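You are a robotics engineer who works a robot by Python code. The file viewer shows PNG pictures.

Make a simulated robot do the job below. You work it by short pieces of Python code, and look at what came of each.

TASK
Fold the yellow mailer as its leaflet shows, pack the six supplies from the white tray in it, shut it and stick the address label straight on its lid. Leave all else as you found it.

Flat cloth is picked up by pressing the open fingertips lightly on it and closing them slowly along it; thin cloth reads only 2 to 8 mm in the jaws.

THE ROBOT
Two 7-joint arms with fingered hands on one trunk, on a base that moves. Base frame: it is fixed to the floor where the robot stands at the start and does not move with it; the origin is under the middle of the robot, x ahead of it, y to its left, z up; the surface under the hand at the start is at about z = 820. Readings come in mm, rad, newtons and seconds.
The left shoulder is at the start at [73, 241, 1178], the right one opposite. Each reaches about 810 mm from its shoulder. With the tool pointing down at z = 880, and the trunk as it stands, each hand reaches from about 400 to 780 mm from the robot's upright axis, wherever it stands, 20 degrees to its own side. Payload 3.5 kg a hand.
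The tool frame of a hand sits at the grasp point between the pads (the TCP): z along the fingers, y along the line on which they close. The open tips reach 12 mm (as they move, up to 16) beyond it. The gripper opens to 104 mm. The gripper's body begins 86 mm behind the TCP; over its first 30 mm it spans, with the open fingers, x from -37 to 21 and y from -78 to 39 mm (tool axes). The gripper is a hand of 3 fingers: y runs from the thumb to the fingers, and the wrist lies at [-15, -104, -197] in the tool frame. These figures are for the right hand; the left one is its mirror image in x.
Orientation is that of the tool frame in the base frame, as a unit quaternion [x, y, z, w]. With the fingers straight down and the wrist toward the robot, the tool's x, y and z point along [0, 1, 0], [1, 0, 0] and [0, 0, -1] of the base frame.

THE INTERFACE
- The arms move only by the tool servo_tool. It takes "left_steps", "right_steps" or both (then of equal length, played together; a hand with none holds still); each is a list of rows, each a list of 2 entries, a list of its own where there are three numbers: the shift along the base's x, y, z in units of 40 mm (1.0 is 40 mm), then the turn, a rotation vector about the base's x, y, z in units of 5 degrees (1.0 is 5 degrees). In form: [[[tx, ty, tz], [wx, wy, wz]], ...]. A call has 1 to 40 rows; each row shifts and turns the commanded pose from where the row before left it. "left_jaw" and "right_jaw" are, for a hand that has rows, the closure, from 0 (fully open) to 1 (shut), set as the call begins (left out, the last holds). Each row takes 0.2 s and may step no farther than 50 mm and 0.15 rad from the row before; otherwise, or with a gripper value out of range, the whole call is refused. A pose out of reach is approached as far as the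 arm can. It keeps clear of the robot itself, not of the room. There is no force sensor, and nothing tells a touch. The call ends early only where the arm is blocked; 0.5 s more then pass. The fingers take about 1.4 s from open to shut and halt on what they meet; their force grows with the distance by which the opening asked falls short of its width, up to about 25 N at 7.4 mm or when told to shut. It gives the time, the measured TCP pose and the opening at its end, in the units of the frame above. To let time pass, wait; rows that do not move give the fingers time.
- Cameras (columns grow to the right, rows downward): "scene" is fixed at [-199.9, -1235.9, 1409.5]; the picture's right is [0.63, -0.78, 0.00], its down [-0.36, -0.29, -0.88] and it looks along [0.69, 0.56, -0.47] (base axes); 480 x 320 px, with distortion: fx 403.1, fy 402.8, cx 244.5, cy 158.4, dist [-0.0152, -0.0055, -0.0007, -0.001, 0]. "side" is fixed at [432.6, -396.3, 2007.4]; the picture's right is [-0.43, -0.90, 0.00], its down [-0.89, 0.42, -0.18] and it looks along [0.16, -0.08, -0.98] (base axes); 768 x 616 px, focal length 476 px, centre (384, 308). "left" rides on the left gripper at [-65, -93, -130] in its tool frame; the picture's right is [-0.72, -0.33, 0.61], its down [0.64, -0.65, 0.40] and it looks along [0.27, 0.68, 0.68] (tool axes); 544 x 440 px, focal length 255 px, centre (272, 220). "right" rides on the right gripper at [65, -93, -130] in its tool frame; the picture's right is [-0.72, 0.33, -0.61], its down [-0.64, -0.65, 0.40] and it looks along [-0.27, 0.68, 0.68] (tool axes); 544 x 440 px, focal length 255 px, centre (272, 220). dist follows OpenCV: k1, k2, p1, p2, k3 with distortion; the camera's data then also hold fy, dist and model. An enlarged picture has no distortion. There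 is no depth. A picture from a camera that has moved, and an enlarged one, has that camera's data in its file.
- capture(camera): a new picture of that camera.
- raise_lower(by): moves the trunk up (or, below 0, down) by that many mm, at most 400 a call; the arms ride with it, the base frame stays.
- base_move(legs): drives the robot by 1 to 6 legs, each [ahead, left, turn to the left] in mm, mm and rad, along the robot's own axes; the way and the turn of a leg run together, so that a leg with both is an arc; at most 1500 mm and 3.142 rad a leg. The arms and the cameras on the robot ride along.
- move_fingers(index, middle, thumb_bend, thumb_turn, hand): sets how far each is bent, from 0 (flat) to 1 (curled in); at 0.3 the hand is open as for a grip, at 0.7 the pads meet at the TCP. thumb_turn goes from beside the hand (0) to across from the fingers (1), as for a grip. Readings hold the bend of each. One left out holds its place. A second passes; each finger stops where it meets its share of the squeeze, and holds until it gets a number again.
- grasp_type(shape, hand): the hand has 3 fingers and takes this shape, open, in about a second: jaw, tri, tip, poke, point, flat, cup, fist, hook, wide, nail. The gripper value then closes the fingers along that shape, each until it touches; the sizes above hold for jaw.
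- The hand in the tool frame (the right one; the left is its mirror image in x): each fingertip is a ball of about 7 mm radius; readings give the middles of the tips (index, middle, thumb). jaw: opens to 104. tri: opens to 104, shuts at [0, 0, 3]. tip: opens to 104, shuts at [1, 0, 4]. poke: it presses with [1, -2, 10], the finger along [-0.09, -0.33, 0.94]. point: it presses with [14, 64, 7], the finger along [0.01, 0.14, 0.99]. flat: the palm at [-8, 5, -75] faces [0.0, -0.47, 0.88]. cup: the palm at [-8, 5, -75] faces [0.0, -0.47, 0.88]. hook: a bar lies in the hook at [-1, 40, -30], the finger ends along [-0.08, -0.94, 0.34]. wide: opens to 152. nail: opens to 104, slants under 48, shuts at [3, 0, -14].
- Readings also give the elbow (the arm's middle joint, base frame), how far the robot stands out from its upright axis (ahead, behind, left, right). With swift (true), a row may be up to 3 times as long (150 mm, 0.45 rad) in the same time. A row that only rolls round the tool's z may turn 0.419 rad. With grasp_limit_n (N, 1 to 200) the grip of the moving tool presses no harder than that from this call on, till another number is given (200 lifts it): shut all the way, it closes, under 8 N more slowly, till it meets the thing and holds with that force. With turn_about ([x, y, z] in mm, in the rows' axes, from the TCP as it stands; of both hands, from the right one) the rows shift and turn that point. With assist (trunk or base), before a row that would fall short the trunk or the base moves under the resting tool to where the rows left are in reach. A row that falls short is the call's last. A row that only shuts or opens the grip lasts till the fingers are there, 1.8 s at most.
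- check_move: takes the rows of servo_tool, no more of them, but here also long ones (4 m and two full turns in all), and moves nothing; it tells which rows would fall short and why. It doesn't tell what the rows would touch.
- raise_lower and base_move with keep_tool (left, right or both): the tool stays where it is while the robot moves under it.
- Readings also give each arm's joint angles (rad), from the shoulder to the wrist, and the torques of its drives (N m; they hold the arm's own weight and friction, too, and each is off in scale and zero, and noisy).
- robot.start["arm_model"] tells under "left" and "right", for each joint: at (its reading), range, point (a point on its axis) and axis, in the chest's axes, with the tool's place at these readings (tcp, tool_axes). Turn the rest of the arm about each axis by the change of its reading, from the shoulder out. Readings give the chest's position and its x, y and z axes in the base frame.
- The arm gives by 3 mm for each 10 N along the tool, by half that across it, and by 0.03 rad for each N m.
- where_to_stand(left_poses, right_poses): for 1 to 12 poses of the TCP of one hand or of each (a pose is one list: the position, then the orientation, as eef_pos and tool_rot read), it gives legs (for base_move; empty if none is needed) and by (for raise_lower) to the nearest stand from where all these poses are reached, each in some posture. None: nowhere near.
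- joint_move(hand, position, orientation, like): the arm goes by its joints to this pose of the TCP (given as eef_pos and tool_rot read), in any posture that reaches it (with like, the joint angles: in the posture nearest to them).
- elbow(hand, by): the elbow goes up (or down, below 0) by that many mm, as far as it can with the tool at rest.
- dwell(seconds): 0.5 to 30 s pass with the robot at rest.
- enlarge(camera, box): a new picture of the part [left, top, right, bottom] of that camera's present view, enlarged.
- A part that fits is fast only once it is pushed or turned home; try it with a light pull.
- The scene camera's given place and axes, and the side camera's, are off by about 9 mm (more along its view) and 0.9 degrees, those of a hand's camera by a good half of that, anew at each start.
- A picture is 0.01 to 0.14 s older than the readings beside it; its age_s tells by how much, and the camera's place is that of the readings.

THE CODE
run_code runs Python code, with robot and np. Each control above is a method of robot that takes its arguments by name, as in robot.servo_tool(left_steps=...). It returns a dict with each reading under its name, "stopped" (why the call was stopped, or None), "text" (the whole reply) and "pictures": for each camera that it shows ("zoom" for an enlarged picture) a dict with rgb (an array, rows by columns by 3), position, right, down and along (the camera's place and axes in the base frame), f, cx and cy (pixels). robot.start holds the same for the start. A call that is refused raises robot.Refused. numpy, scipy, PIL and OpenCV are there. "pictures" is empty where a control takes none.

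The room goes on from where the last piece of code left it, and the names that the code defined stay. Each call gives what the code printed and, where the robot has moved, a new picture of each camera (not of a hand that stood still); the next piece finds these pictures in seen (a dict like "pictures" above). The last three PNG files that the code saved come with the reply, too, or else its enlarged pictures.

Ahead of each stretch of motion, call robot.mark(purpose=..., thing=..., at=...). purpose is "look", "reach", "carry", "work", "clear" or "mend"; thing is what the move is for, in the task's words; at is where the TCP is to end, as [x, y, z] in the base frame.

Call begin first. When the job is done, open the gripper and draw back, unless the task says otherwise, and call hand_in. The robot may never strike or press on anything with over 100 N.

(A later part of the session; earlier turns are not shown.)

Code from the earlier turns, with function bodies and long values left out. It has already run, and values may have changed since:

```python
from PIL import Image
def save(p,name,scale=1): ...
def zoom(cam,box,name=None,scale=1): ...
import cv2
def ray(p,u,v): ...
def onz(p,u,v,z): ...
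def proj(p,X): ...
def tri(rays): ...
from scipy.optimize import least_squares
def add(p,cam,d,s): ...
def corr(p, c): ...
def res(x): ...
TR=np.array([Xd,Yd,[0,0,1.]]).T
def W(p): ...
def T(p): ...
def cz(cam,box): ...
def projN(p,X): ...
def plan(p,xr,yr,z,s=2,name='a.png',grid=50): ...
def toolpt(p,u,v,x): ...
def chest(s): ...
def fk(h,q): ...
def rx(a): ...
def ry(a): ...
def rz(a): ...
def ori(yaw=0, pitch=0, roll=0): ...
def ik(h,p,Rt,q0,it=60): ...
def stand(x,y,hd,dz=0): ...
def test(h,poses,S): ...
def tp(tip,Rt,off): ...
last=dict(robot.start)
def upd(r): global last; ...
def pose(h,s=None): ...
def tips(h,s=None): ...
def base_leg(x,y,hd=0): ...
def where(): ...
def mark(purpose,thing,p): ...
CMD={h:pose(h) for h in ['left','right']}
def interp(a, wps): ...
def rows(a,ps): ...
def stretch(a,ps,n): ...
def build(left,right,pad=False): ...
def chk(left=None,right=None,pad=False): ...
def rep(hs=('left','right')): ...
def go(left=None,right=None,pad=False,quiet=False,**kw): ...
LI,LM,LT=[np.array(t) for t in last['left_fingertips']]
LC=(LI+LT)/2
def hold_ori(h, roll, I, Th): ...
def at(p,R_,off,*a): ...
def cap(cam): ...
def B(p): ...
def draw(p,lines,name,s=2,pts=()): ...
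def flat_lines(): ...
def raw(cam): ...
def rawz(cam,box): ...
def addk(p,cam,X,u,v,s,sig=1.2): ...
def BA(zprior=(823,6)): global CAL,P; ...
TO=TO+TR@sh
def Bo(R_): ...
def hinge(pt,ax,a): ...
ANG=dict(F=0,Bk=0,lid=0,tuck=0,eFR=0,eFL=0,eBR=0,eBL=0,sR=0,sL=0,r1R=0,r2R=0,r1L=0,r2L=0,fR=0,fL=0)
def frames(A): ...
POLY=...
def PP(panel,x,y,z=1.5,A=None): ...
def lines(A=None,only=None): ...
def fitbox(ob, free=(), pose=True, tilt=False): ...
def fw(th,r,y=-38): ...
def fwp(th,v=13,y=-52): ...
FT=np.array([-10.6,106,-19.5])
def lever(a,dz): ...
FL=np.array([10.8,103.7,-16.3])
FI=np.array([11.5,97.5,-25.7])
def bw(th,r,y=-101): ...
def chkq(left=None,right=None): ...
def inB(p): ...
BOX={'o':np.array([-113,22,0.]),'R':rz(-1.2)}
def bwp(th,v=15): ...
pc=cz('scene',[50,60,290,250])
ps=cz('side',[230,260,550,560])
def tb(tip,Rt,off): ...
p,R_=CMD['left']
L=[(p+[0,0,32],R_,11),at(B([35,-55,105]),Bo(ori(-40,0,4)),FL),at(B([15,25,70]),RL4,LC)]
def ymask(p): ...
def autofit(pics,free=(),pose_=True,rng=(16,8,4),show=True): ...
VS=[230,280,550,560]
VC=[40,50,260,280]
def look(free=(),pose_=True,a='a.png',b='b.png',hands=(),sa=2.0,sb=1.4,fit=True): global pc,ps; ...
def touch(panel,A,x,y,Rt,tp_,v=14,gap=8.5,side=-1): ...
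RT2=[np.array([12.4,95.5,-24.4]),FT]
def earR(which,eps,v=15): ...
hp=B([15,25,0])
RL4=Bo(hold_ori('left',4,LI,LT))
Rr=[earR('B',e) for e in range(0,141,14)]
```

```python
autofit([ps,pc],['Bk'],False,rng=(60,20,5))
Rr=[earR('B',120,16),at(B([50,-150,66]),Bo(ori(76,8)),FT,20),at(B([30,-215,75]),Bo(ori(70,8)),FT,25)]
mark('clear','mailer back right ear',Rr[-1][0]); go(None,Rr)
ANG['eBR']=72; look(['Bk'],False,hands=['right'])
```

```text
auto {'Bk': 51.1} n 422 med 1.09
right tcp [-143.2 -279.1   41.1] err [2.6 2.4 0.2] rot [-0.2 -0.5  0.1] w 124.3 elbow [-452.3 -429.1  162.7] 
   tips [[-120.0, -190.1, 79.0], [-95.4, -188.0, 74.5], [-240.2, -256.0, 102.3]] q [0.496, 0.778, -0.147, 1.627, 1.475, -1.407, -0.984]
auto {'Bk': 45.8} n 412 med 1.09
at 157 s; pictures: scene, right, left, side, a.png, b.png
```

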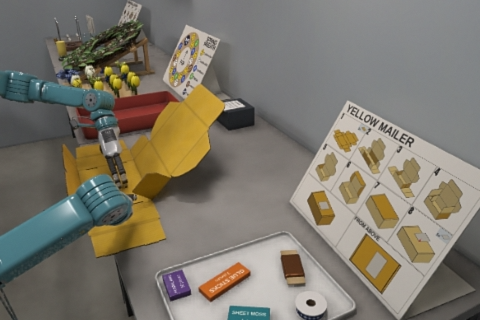

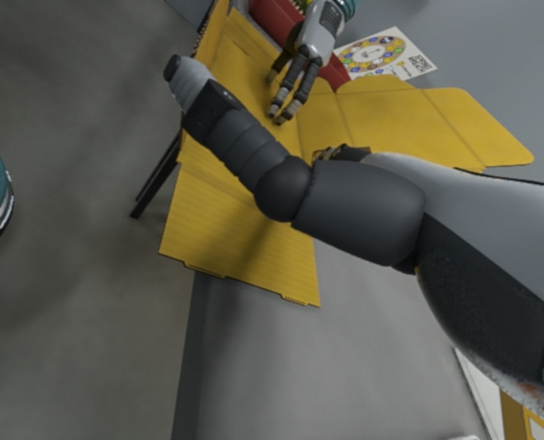

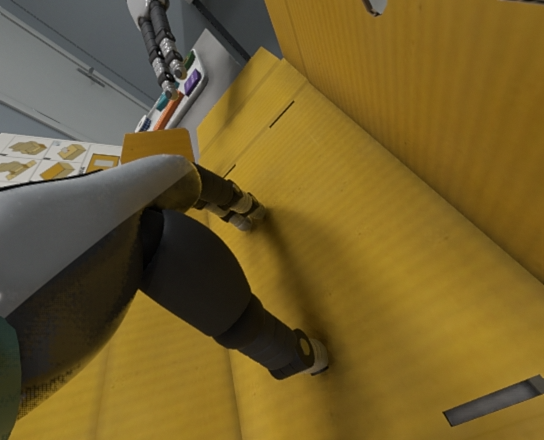

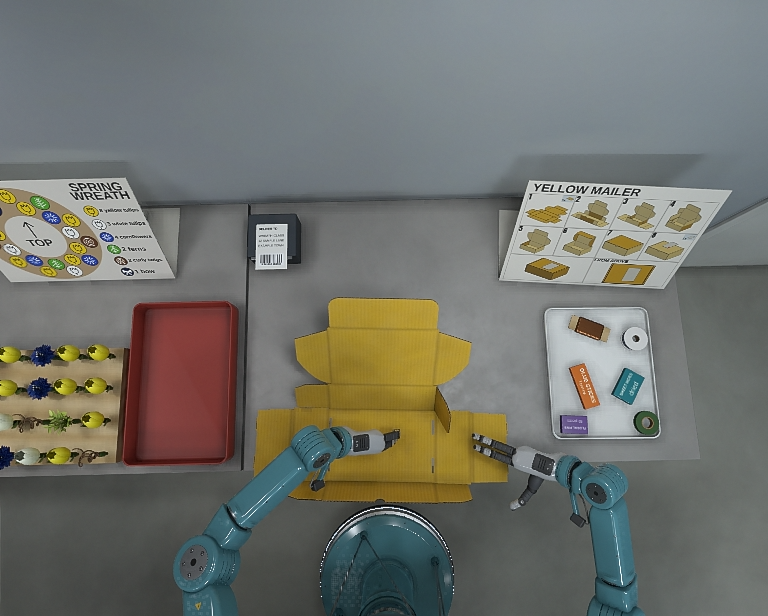

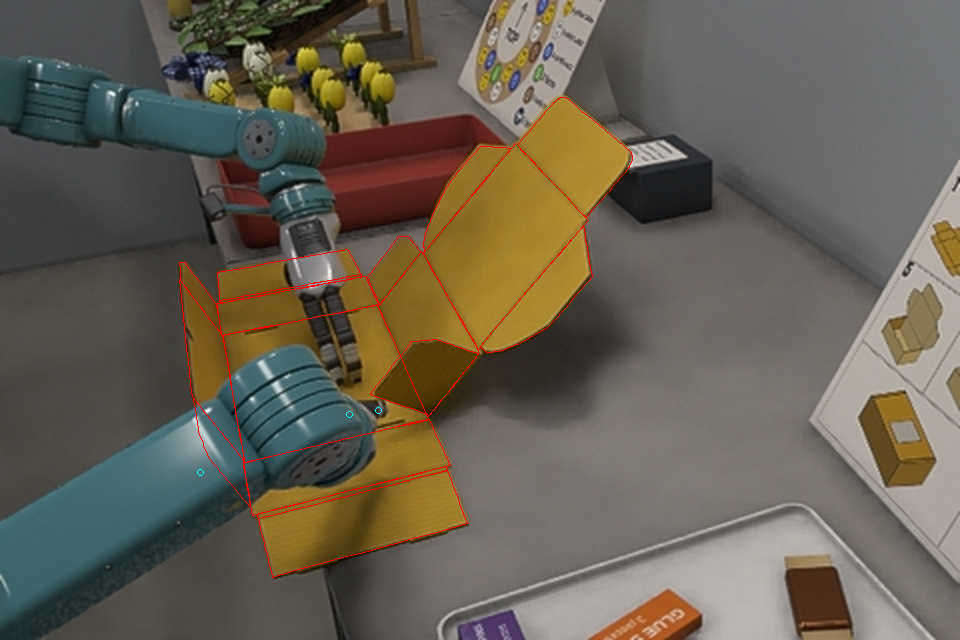

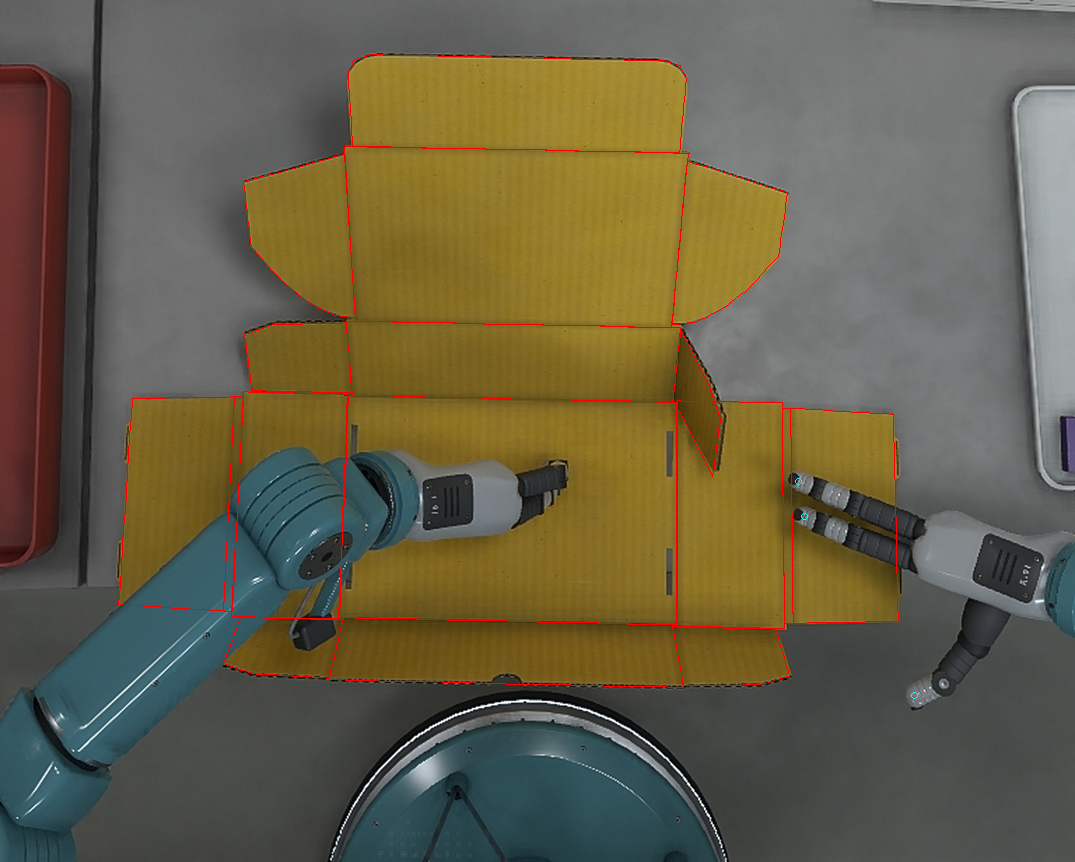

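```python
ANG['eBR']=70
def earRF(eps,v=15): return touch('eFR',{'eFR':eps},-84-np.interp(eps,[0,90],[36,22]),-127-54,Bo(ori(np.interp(eps,[0,135],[52,80]),8)),RT2,v)
e0=earRF(0); s0=(e0[0]+BOX['R']@[-16,-4,0],e0[1],18)
Rr=[at(B([-70,-245,70]),Bo(ori(60,8)),FT),at(B([-125,-222,42]),Bo(ori(53,8)),FT),s0]+[earRF(e) for e in range(0,133,12)]
if chk(None,Rr):
    mark('work','mailer front right ear',Rr[-1][0]); go(None,Rr)
ANG['eFR']=132; look(['F'],False,hands=['right'],a=None)
```

```text
28 rows: every row is in reach
right tcp [-185.2 -167.5    5.4] err [3.6 0.5 1.6] rot [ 0.1 -0.3 -0.2] w 124.5 elbow [-459.9 -387.6  124.6] 
   tips [[-175.7, -78.2, 38.9], [-150.0, -68.2, 43.6], [-284.4, -160.3, 67.1]] q [0.424, 0.616, -0.284, 1.822, 1.312, -1.377, -0.906]
auto {'F': 68.7} n 402 med 1.09
at 166 s; pictures: scene, right, side, b.png
```

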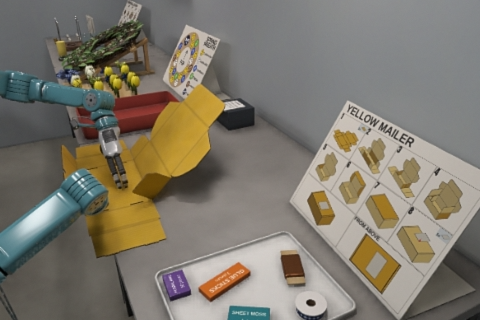

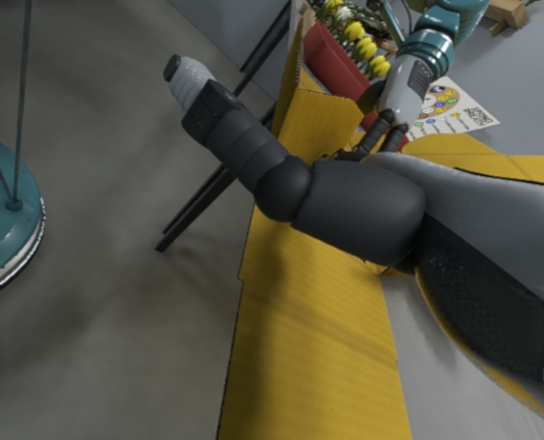

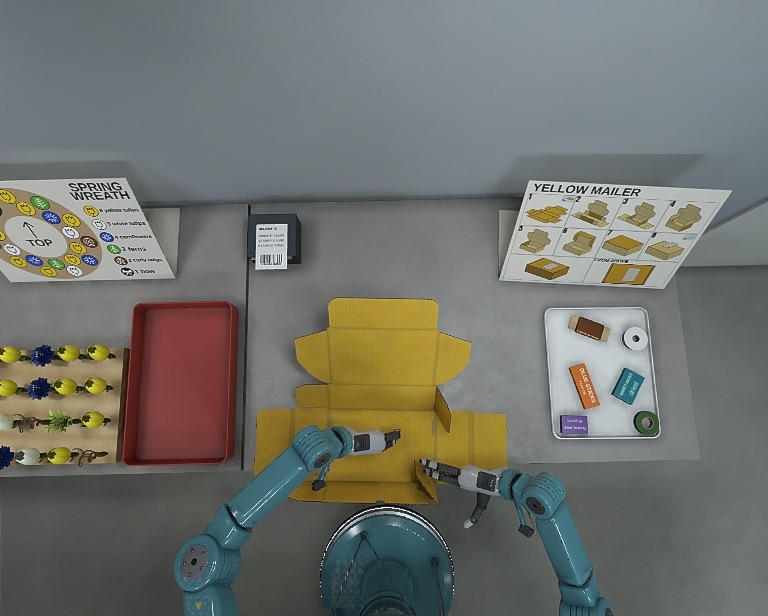

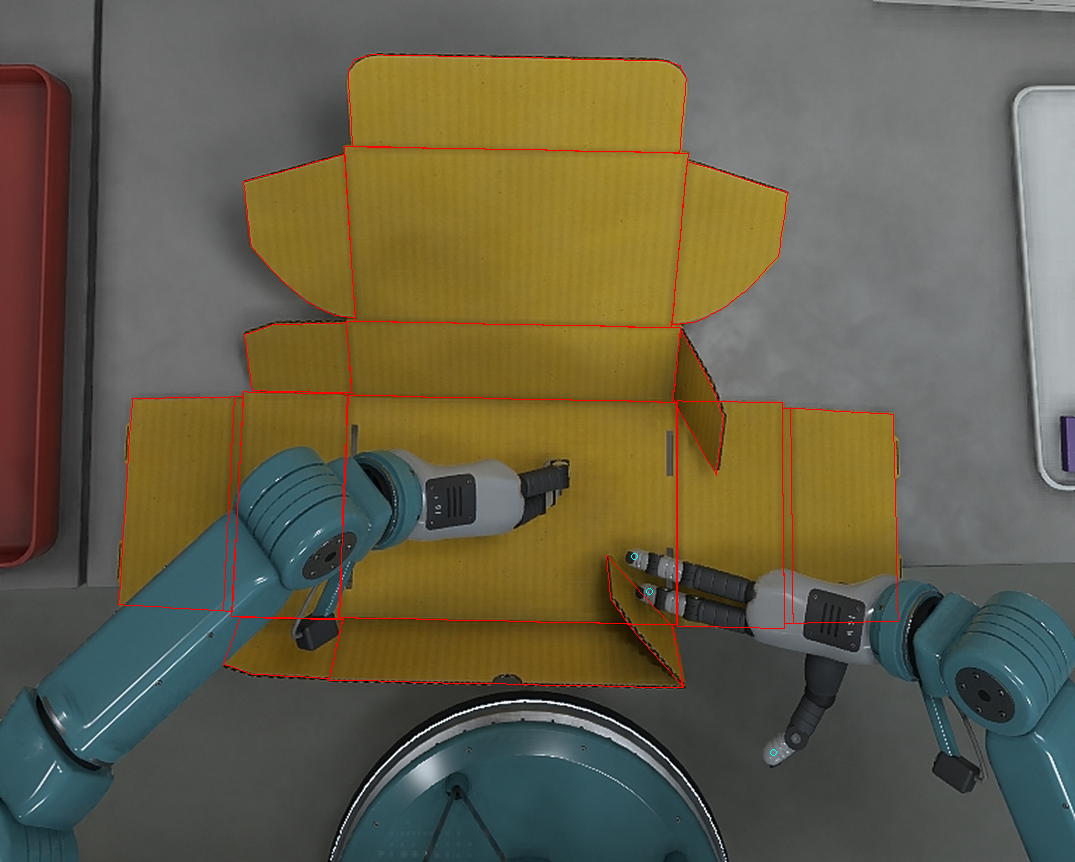

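```python
MIR=np.diag([1.,-1,1]);MX=np.diag([-1.,1,1])
def mir(Rt): return MIR@Rt@MX
RI,RM,RTh=MX@LI,MX@LM,MX@LT; RC=MX@LC
RR4=Bo(mir(hold_ori('left',4,LI,LT)))
Rr=[earRF(112,16),at(B([-45,-150,46]),Bo(ori(74,8)),FT,22),at(B([-42,-185,60]),Bo(ori(72,8)),FT,22)]
mark('clear','mailer front right ear',Rr[-1][0]); go(None,Rr,quiet=True)
p,R_=CMD['left']
L=[(p+[0,0,30],R_,12),at(B([10,70,135]),Bo(ori(-85,0,2)),LC),at(B([40,290,135]),Bo(ori(-72,4,0)),LC)]
Rr=[at(B([-25,-170,150]),Bo(ori(78,4)),FT),at(B([5,-40,150]),RR4,RC)]
if chk(L,Rr):
    mark('reach','mailer base',at(B([5,-25,4]),RR4,RC)[0]); go(L,Rr)
    upd(robot.grasp_type(shape='jaw',hand='right'))
    upd(robot.move_fingers(index=0.02,middle=0.02,thumb_bend=0.52,thumb_turn=0.1,hand='left'))
    print(last['left_fingertips'],last['right_fingertips'])
ANG['eFR']=70; look(['F','Bk'],True,a=None)
```

```text
14 rows: every row is in reach
left tcp [-60.1 315.6 138.4] err [0.7 2.3 0.9] rot [-0.2  0.3  0.2] w 96.2 elbow [-354.2  476.8  298.4] 
   tips [[-50.1, 258.6, 139.5], [-33.2, 261.7, 138.6], [-75.9, 371.6, 132.6]] q [1.37, 0.864, -1.052, 1.196, 1.897, -1.358, -1.075]
right tcp [-110.6  -14.6  153.3] err [0.2 0.3 0.6] rot [-0.2 -0.4  0.3] w 124.5 elbow [-300.6 -277.7  205.2] 
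   tips [[-115.0, 82.2, 178.2], [-91.3, 89.5, 174.2], [-213.3, -12.5, 209.3]] q [1.11, 0.262, -0.658, 1.6, 1.182, -1.6, -0.571]
[[-11.0, 92.0, -18.5], [10.7, 97.9, -12.8], [-35.1, -33.8, -0.3]] [[6.3, 57.4, 3.2], [-10.6, 59.3, 4.6], [-0.1, -60.2, 2.0]]
auto {'x': -116.4, 'y': 25.0, 'yaw': -2.5, 'F': 65.1, 'Bk': 45.9} n 389 med 0.96
at 175 s; pictures: scene, right, left, side, b.png
```

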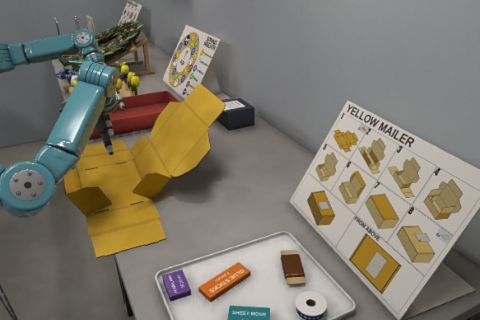

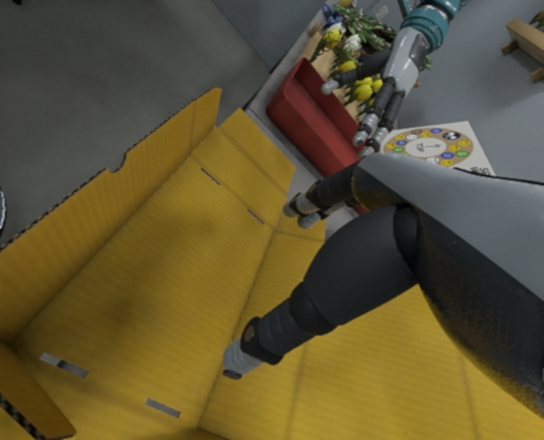

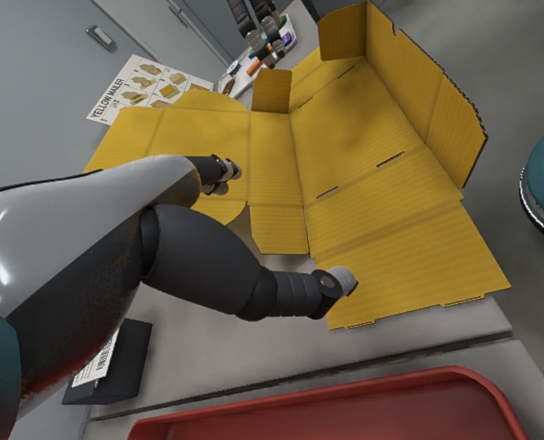

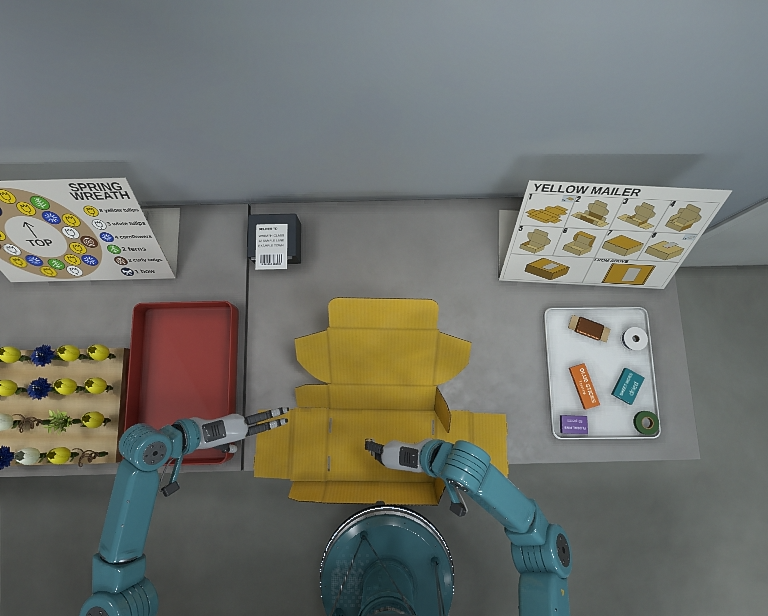

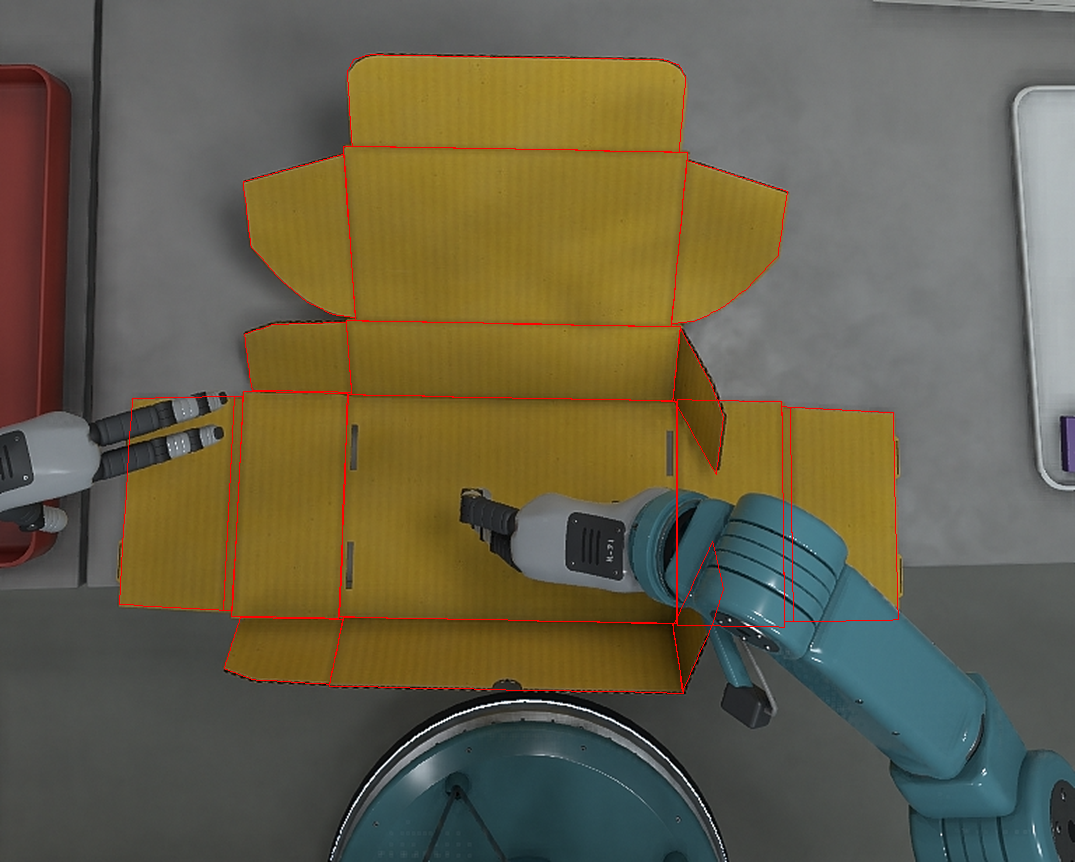

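```python
hp=B([5,-22,0]); RR4=Bo(mir(hold_ori('left',3,LI,LT)))
go(None,[at(hp+[0,0,16],RR4,RC,35),at(hp+[0,0,2.5],RR4,RC,5)])
print(last['left_fingertips'],last['left_bend'],last['right_fingertips'])
```

```text
right tcp [-107.7    4.1   12.7] err [1.6 1.  7.5] rot [ 1.1 -0.9  0. ] w 101.3 elbow [-336.9 -268.1  153.7] 
   tips [[-108.1, 61.9, 10.8], [-90.9, 60.1, 11.7], [-113.1, -56.3, 9.5]] q [0.899, 0.227, -0.744, 1.403, 1.079, -1.312, -0.799]
[[-11.1, 93.8, -22.4], [11.1, 103.2, -17.1], [-55.9, -42.0, -8.2]] [0.02, 0.02, 0.32, 0.68] [[6.3, 57.4, 3.2], [-11.1, 57.3, 3.5], [-0.3, -60.7, 1.4]]
at 177 s; pictures: scene, right, left, side
```

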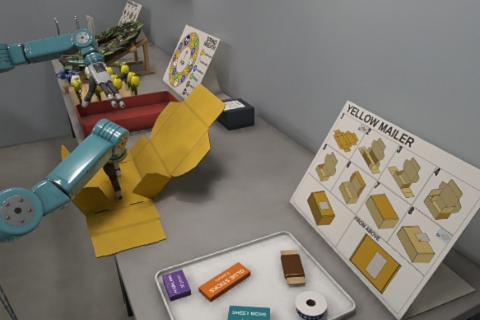

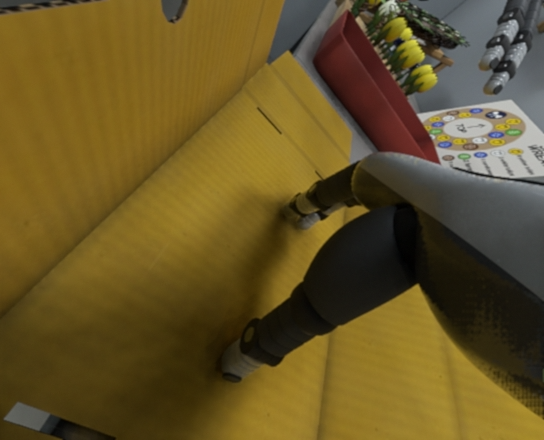

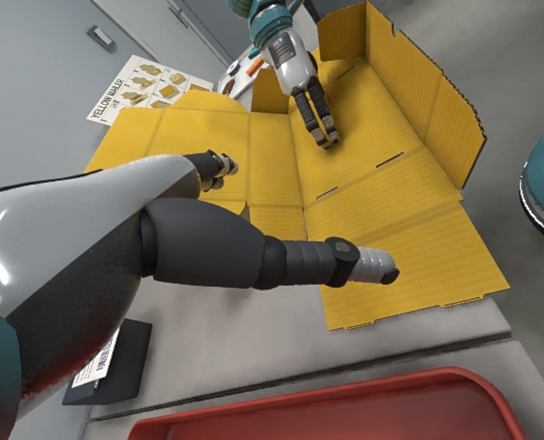

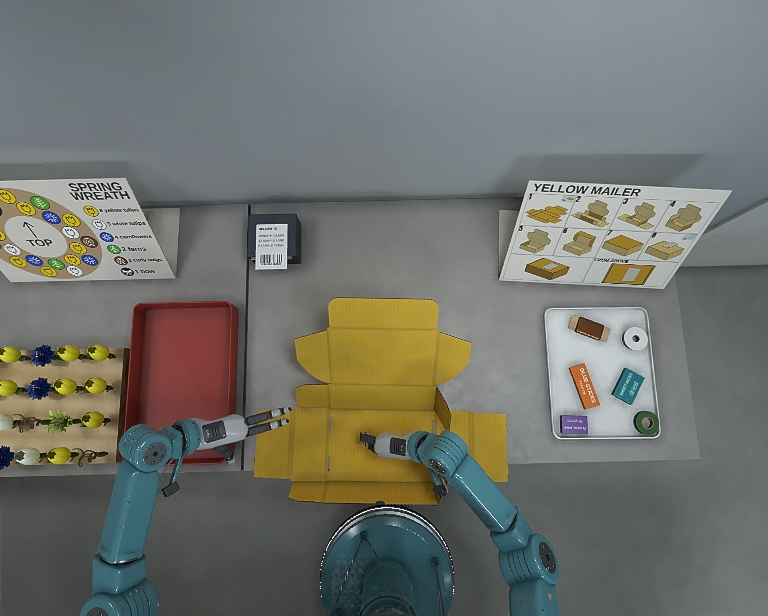

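```python
mark('reach','mailer back left ear',B([130,112,35]))
upd(robot.move_fingers(thumb_bend=0.5,thumb_turn=0.1,hand='left')); print(last['left_fingertips'],last['left_bend'])
za=cz('scene',[50,50,150,130]); zb=cz('side',[100,380,320,500])
X,e=tri([ray(za,0,0),ray(zb,0,0)]) if False else (None,None)
save(za,'a.png',1.6)
# red tray rim height and place
zs=cz('scene',[70,85,200,150]); save(zs,'b.png',2); zt=cz('side',[110,280,260,480]); save(zt,'c.png',1.2)
```

```text
[[-11.1, 93.8, -22.4], [11.1, 103.2, -17.1], [-81.3, -44.3, -25.6]] [0.02, 0.02, 0.08, 0.41]
at 182 s; pictures: scene, right, side, a.png, b.png, c.png
```

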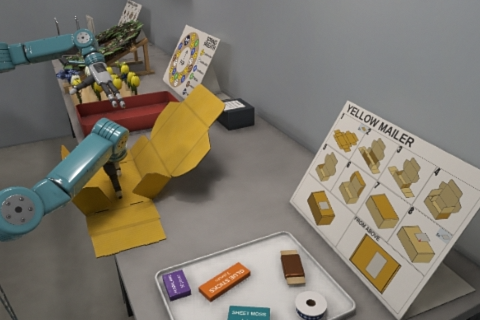

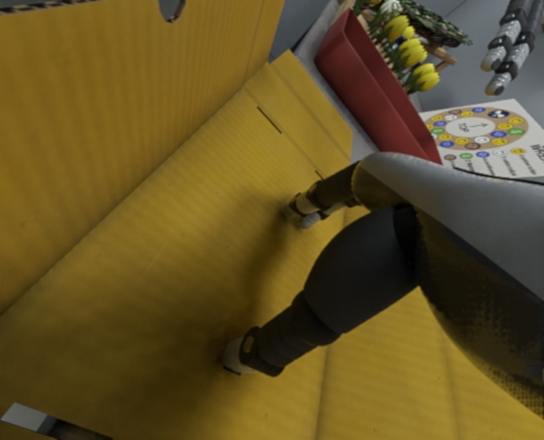

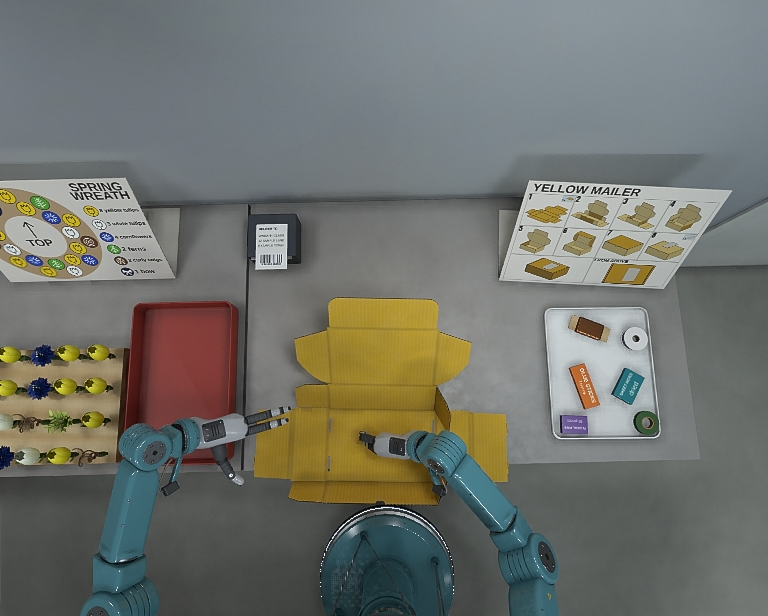

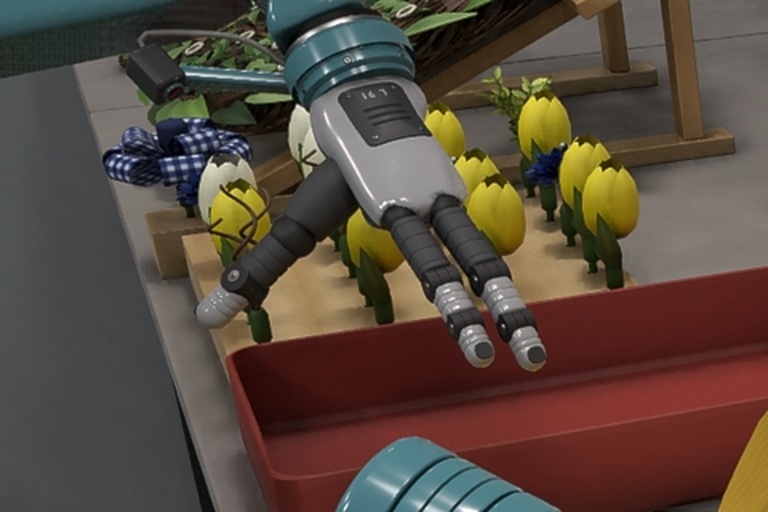

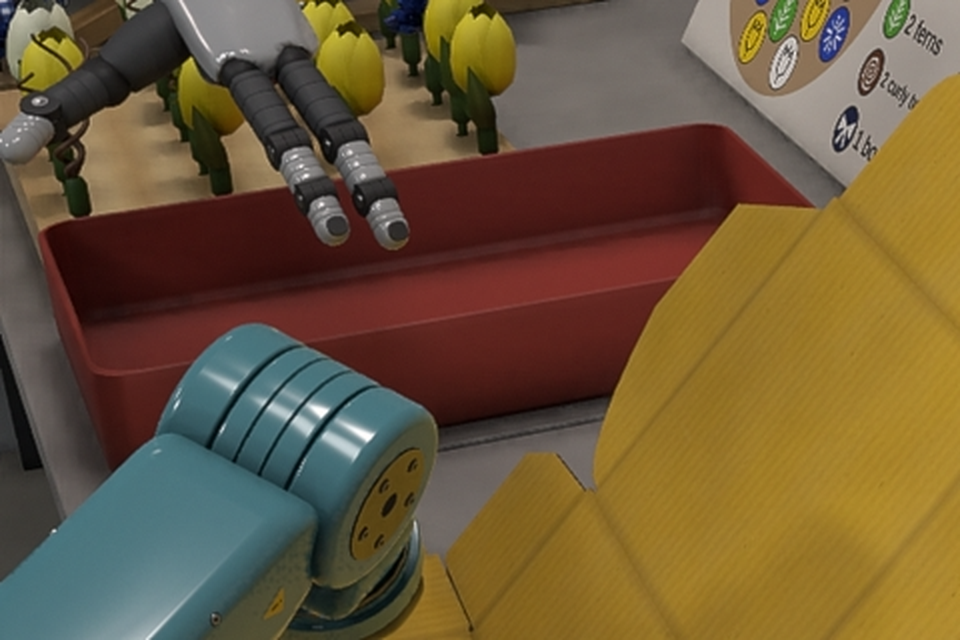

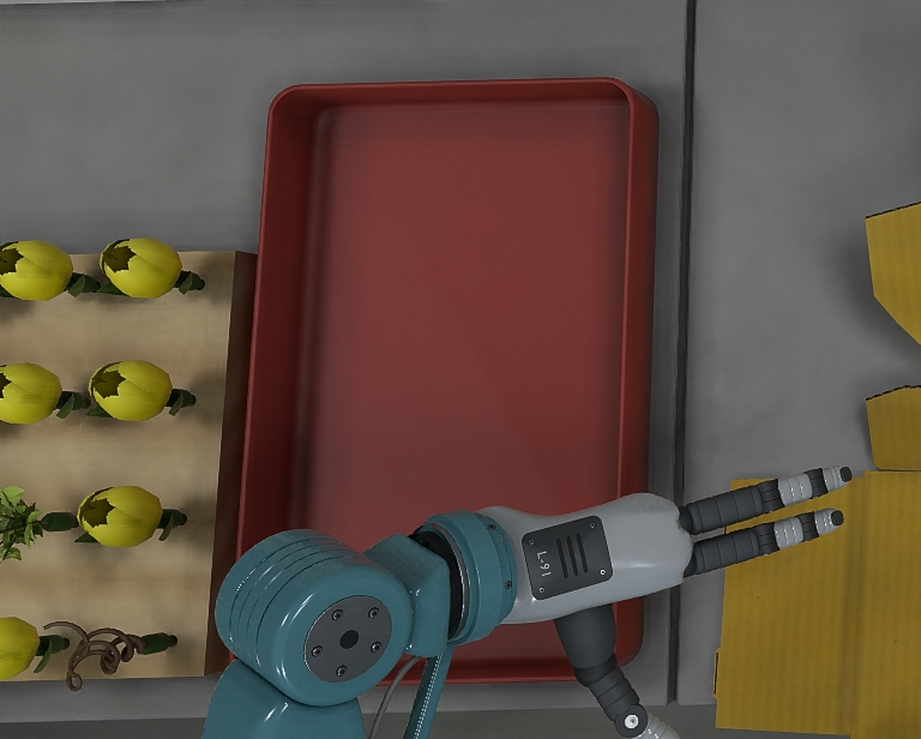

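```python
import inspect
look(free=('F','Bk','lid'),hands=('left','right'))
print(BOX,ANG)
rep()
print(last['left_bend'],last['left_fingertips'],last['left_shape'])
save(cap('side'),'c.png') if False else None
Image.fromarray(np.asarray(cap('side')['rgb']).astype(np.uint8)).resize((1152,924),Image.LANCZOS).save('c.png')
```

```text
auto {'x': -116.6, 'y': 25.0, 'yaw': -2.5, 'F': 65.4, 'Bk': 45.3, 'lid': -1.4} n 378 med 1.04
{'o': array([-116.6,   25. ,    0. ]), 'R': array([[ 1.,  0.,  0.],
       [-0.,  1., -0.],
       [-0.,  0.,  1.]])} {'F': 65.36431698320762, 'Bk': 45.291231062294, 'lid': -1.3536301065132839, 'tuck': 0, 'eFR': 70, 'eFL': 0, 'eBR': 70, 'eBL': 0, 'sR': 0, 'sL': 0, 'r1R': 0, 'r2R': 0, 'r1L': 0, 'r2L': 0, 'fR': 0, 'fL': 0}
left tcp [-59.6 315.8 138.5] err [1.1 2.5 1. ] rot [-0.1  0.2  0.1] w 139.6 elbow [-349.5  472.4  295.1] 
   tips [[-45.7, 224.2, 167.5], [-21.7, 220.7, 162.8], [-150.2, 338.5, 161.3]] q [1.372, 0.859, -1.052, 1.187, 1.894, -1.36, -1.079]
right tcp [-105.7    2.7   10.4] err [ 3.5 -0.3  5.2] rot [ 0.7 -0.9  0. ] w 96.1 elbow [-336.9 -268.1  153.7] 
   tips [[-106.2, 60.5, 8.2], [-88.6, 63.1, 9.9], [-110.8, -56.7, 7.9]] q [0.901, 0.227, -0.745, 1.405, 1.075, -1.316, -0.796]
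[0.02, 0.02, 0.08, 0.41] [[-11.1, 93.8, -22.4], [11.1, 103.2, -17.1], [-81.3, -44.3, -25.6]] fingers
at 186 s; pictures: a.png, b.png, c.png
```

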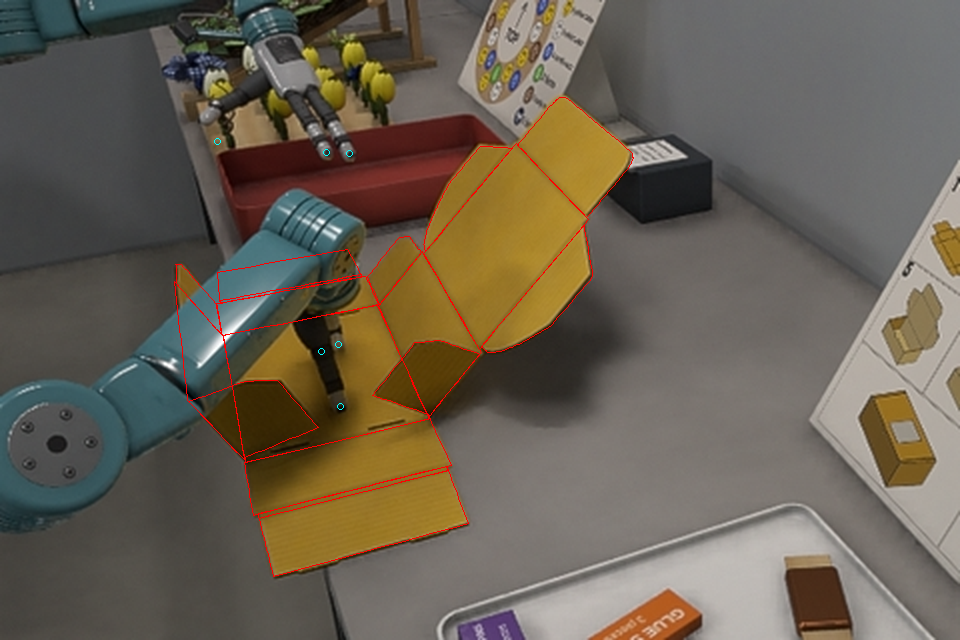

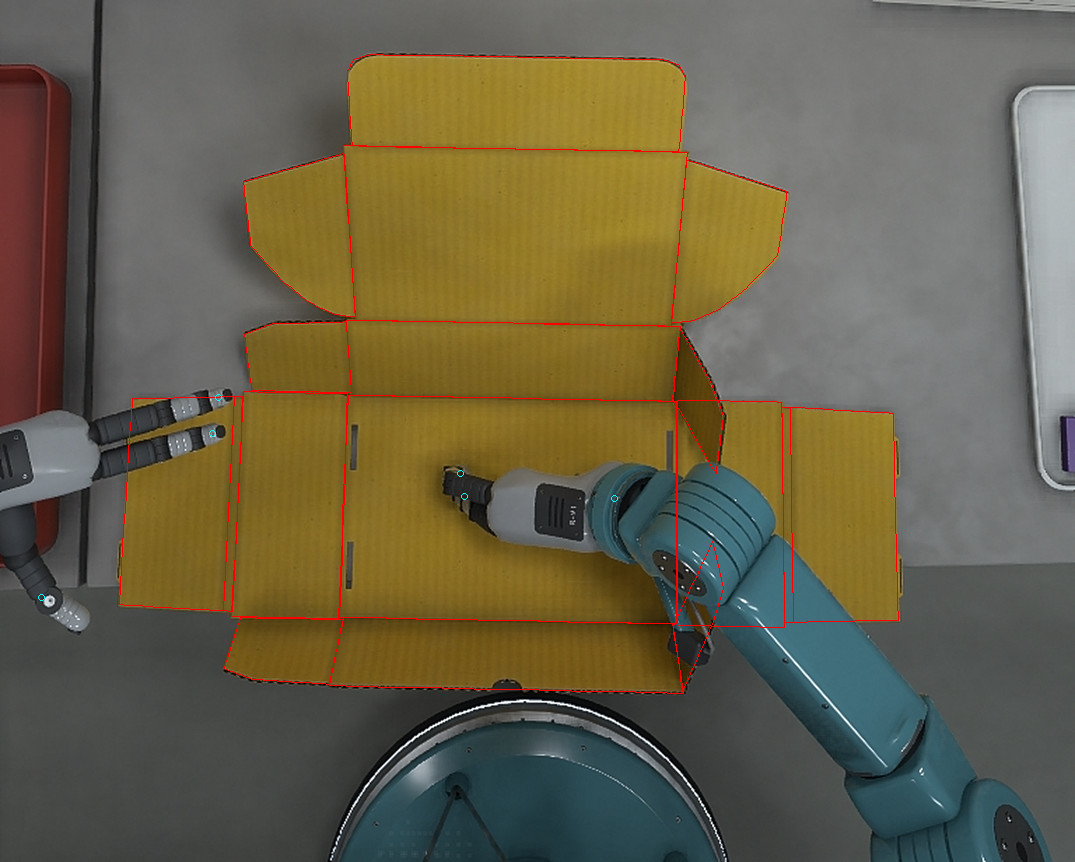

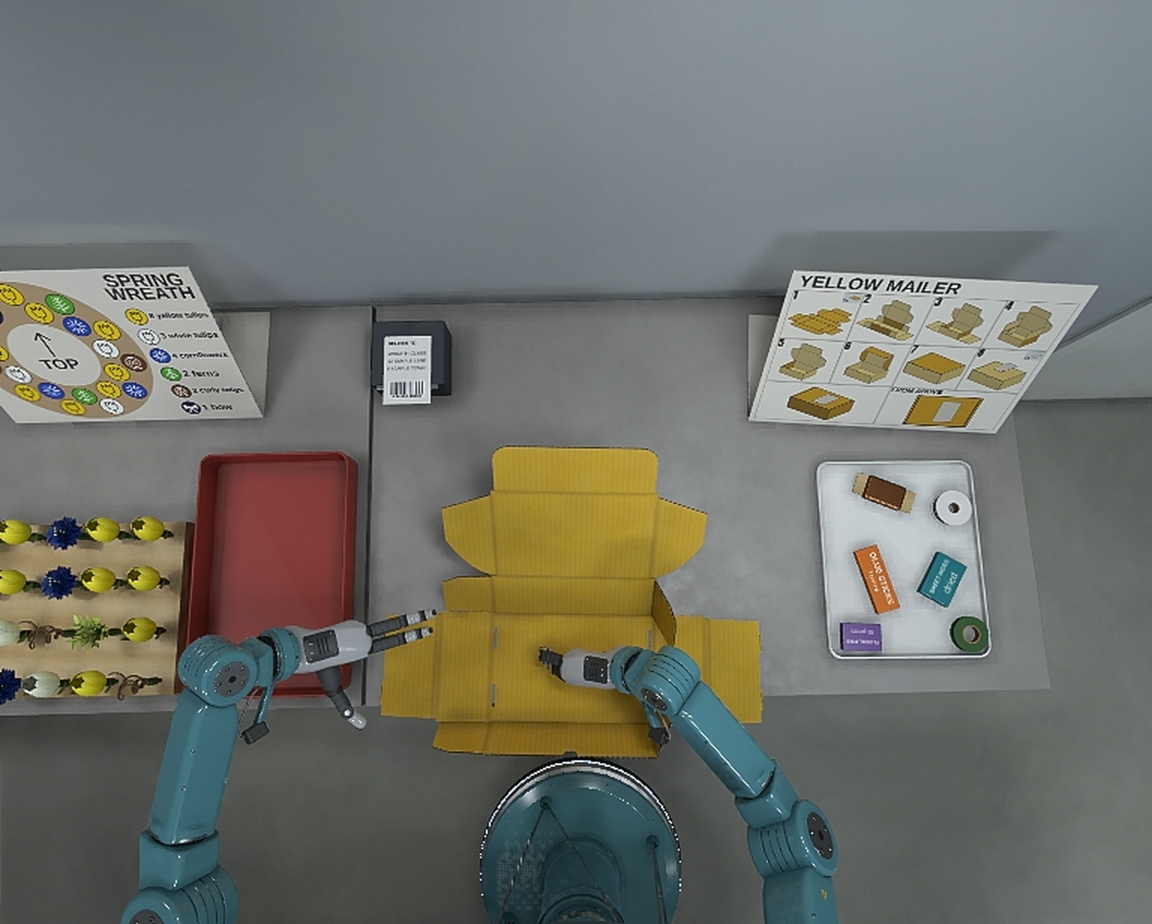

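```python
r=upd(robot.capture(camera='left'))
print(r['text'])
rep()
p=cz('side',[495,170,740,300]); Image.fromarray(np.asarray(p['rgb']).astype(np.uint8)).save('a.png')
Image.fromarray(np.asarray(r['pictures']['left']['rgb']).astype(np.uint8)).resize((1088,880),Image.LANCZOS).save('b.png')
print(FL,FT,FI,RT2,LI,LM,LT,LC)
```

```text
taken
left tcp [-59.6 315.8 138.5] err [1.1 2.5 1. ] rot [-0.1  0.2  0.1] w 139.6 elbow [-349.5  472.4  295.1] 
   tips [[-45.7, 224.2, 167.5], [-21.7, 220.7, 162.8], [-150.2, 338.5, 161.3]] q [1.372, 0.859, -1.052, 1.187, 1.894, -1.36, -1.079]
right tcp [-105.7    2.7   10.4] err [ 3.5 -0.3  5.2] rot [ 0.7 -0.9  0. ] w 96.1 elbow [-336.9 -268.1  153.7] 
   tips [[-106.2, 60.5, 8.2], [-88.6, 63.1, 9.9], [-110.8, -56.7, 7.9]] q [0.901, 0.227, -0.745, 1.405, 1.075, -1.316, -0.796]
[ 10.8 103.7 -16.3] [-10.6 106.  -19.5] [ 11.5  97.5 -25.7] [array([ 12.4,  95.5, -24.4]), array([-10.6, 106. , -19.5])] [-6.4 57.9  2.9] [10.9 59.1  4.1] [  0.  -59.2   2.1] [-3.2 -0.7  2.5]
at 189 s; pictures: a.png, b.png
```

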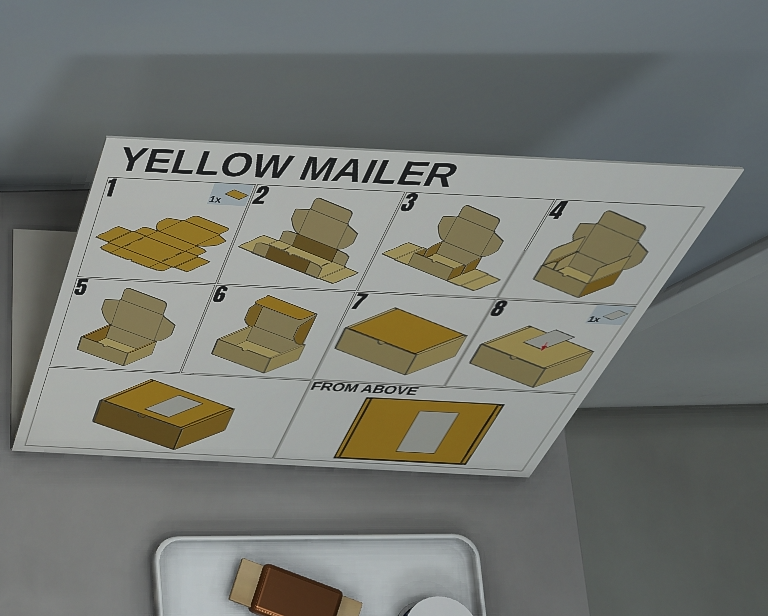

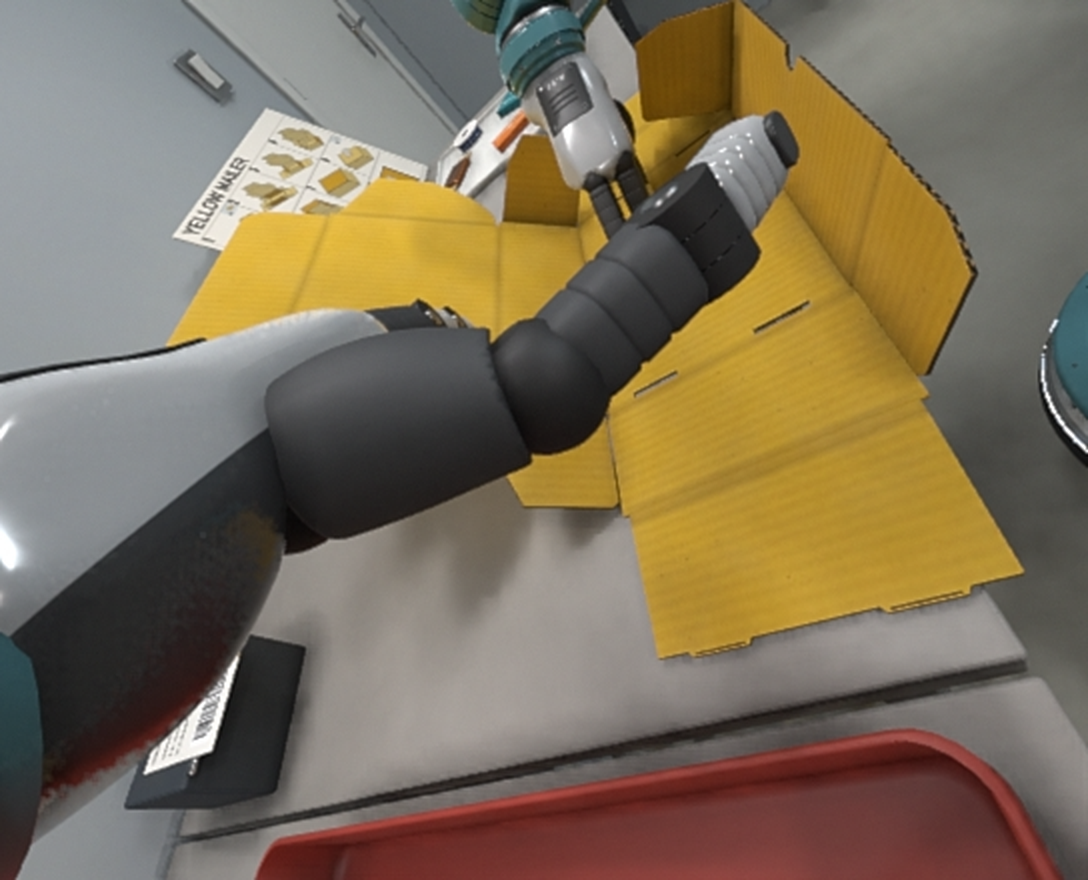

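```python
r=upd(robot.dwell(seconds=0.5)); rep(); print(last['left_bend'],last['left_fingertips'])
print(r['text'])
```

```text
left tcp [-59.3 316.2 138.1] err [1.5 2.9 0.6] rot [-0.1  0.2  0.1] w 127.3 elbow [-349.5  472.4  295.1] 
   tips [[-45.3, 224.6, 167.1], [-21.3, 221.1, 162.4], [-158.2, 303.7, 202.7]] q [1.372, 0.859, -1.052, 1.185, 1.894, -1.36, -1.08]
right tcp [-104.7    4.8   13. ] err [4.5 1.7 7.8] rot [ 0.6 -1.   0. ] w 92.7 elbow [-336.5 -266.6  152.4] 
   tips [[-105.1, 62.5, 10.7], [-87.6, 63.8, 10.7], [-109.5, -52.4, 10.9]] q [0.906, 0.223, -0.747, 1.401, 1.072, -1.318, -0.792]
[0.02, 0.02, 0.39, 0.18] [[-11.1, 93.8, -22.4], [11.1, 103.2, -17.1], [-99.0, -9.8, -65.0]]
time_s: 191.2
left_eef_pos: [501.3, -92.5, 957.9]
left_tool_rot: [0.996, -0.079, -0.005, 0.035]
left_width: 127.3
left_shape: fingers
left_bend: [0.02, 0.02, 0.39, 0.18]
left_fingertips: [[-11.1, 93.8, -22.4], [11.1, 103.2, -17.1], [-99.0, -9.8, -65.0]]
left_joint angles: [1.372, 0.859, -1.052, 1.185, 1.894, -1.36, -1.08]
left_joint torques: [9.43, 3.24, 3.77, 1.18, 0.75, 0.13, 0.14]
left_elbow: [302.2, 170.2, 1114.9]
right_eef_pos: [330.6, -356.9, 832.8]
right_tool_rot: [0.26, 0.965, 0.002, 0.036]
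right_width: 92.7
right_shape: jaw
right_bend: [0.31, 0.3, 0.38, 0.97]
right_fingertips: [[6.3, 57.4, 3.2], [-11.0, 60.4, 4.4], [-0.7, -57.4, 0.9]]
right_joint angles: [0.906, 0.223, -0.747, 1.401, 1.072, -1.318, -0.792]
right_joint torques: [4.55, 1.49, -0.68, 0.13, -0.61, -0.83, 0.06]
right_elbow: [7.0, -507.4, 972.2]
trunk travel left (down, up): [-275.0, 479.0]
robot x, y, heading: [-144.0, -122.9, -0.424]
stands out: [618.0, 240.0, 524.0, 363.0]
chest position: [-91.6, -145.5, 1181.0]
chest axes: [[0.9015, -0.4066, -0.1479], [0.4112, 0.9116, 0.0001], [0.1348, -0.0609, 0.989]]
at 191 s; pictures: scene, side
```

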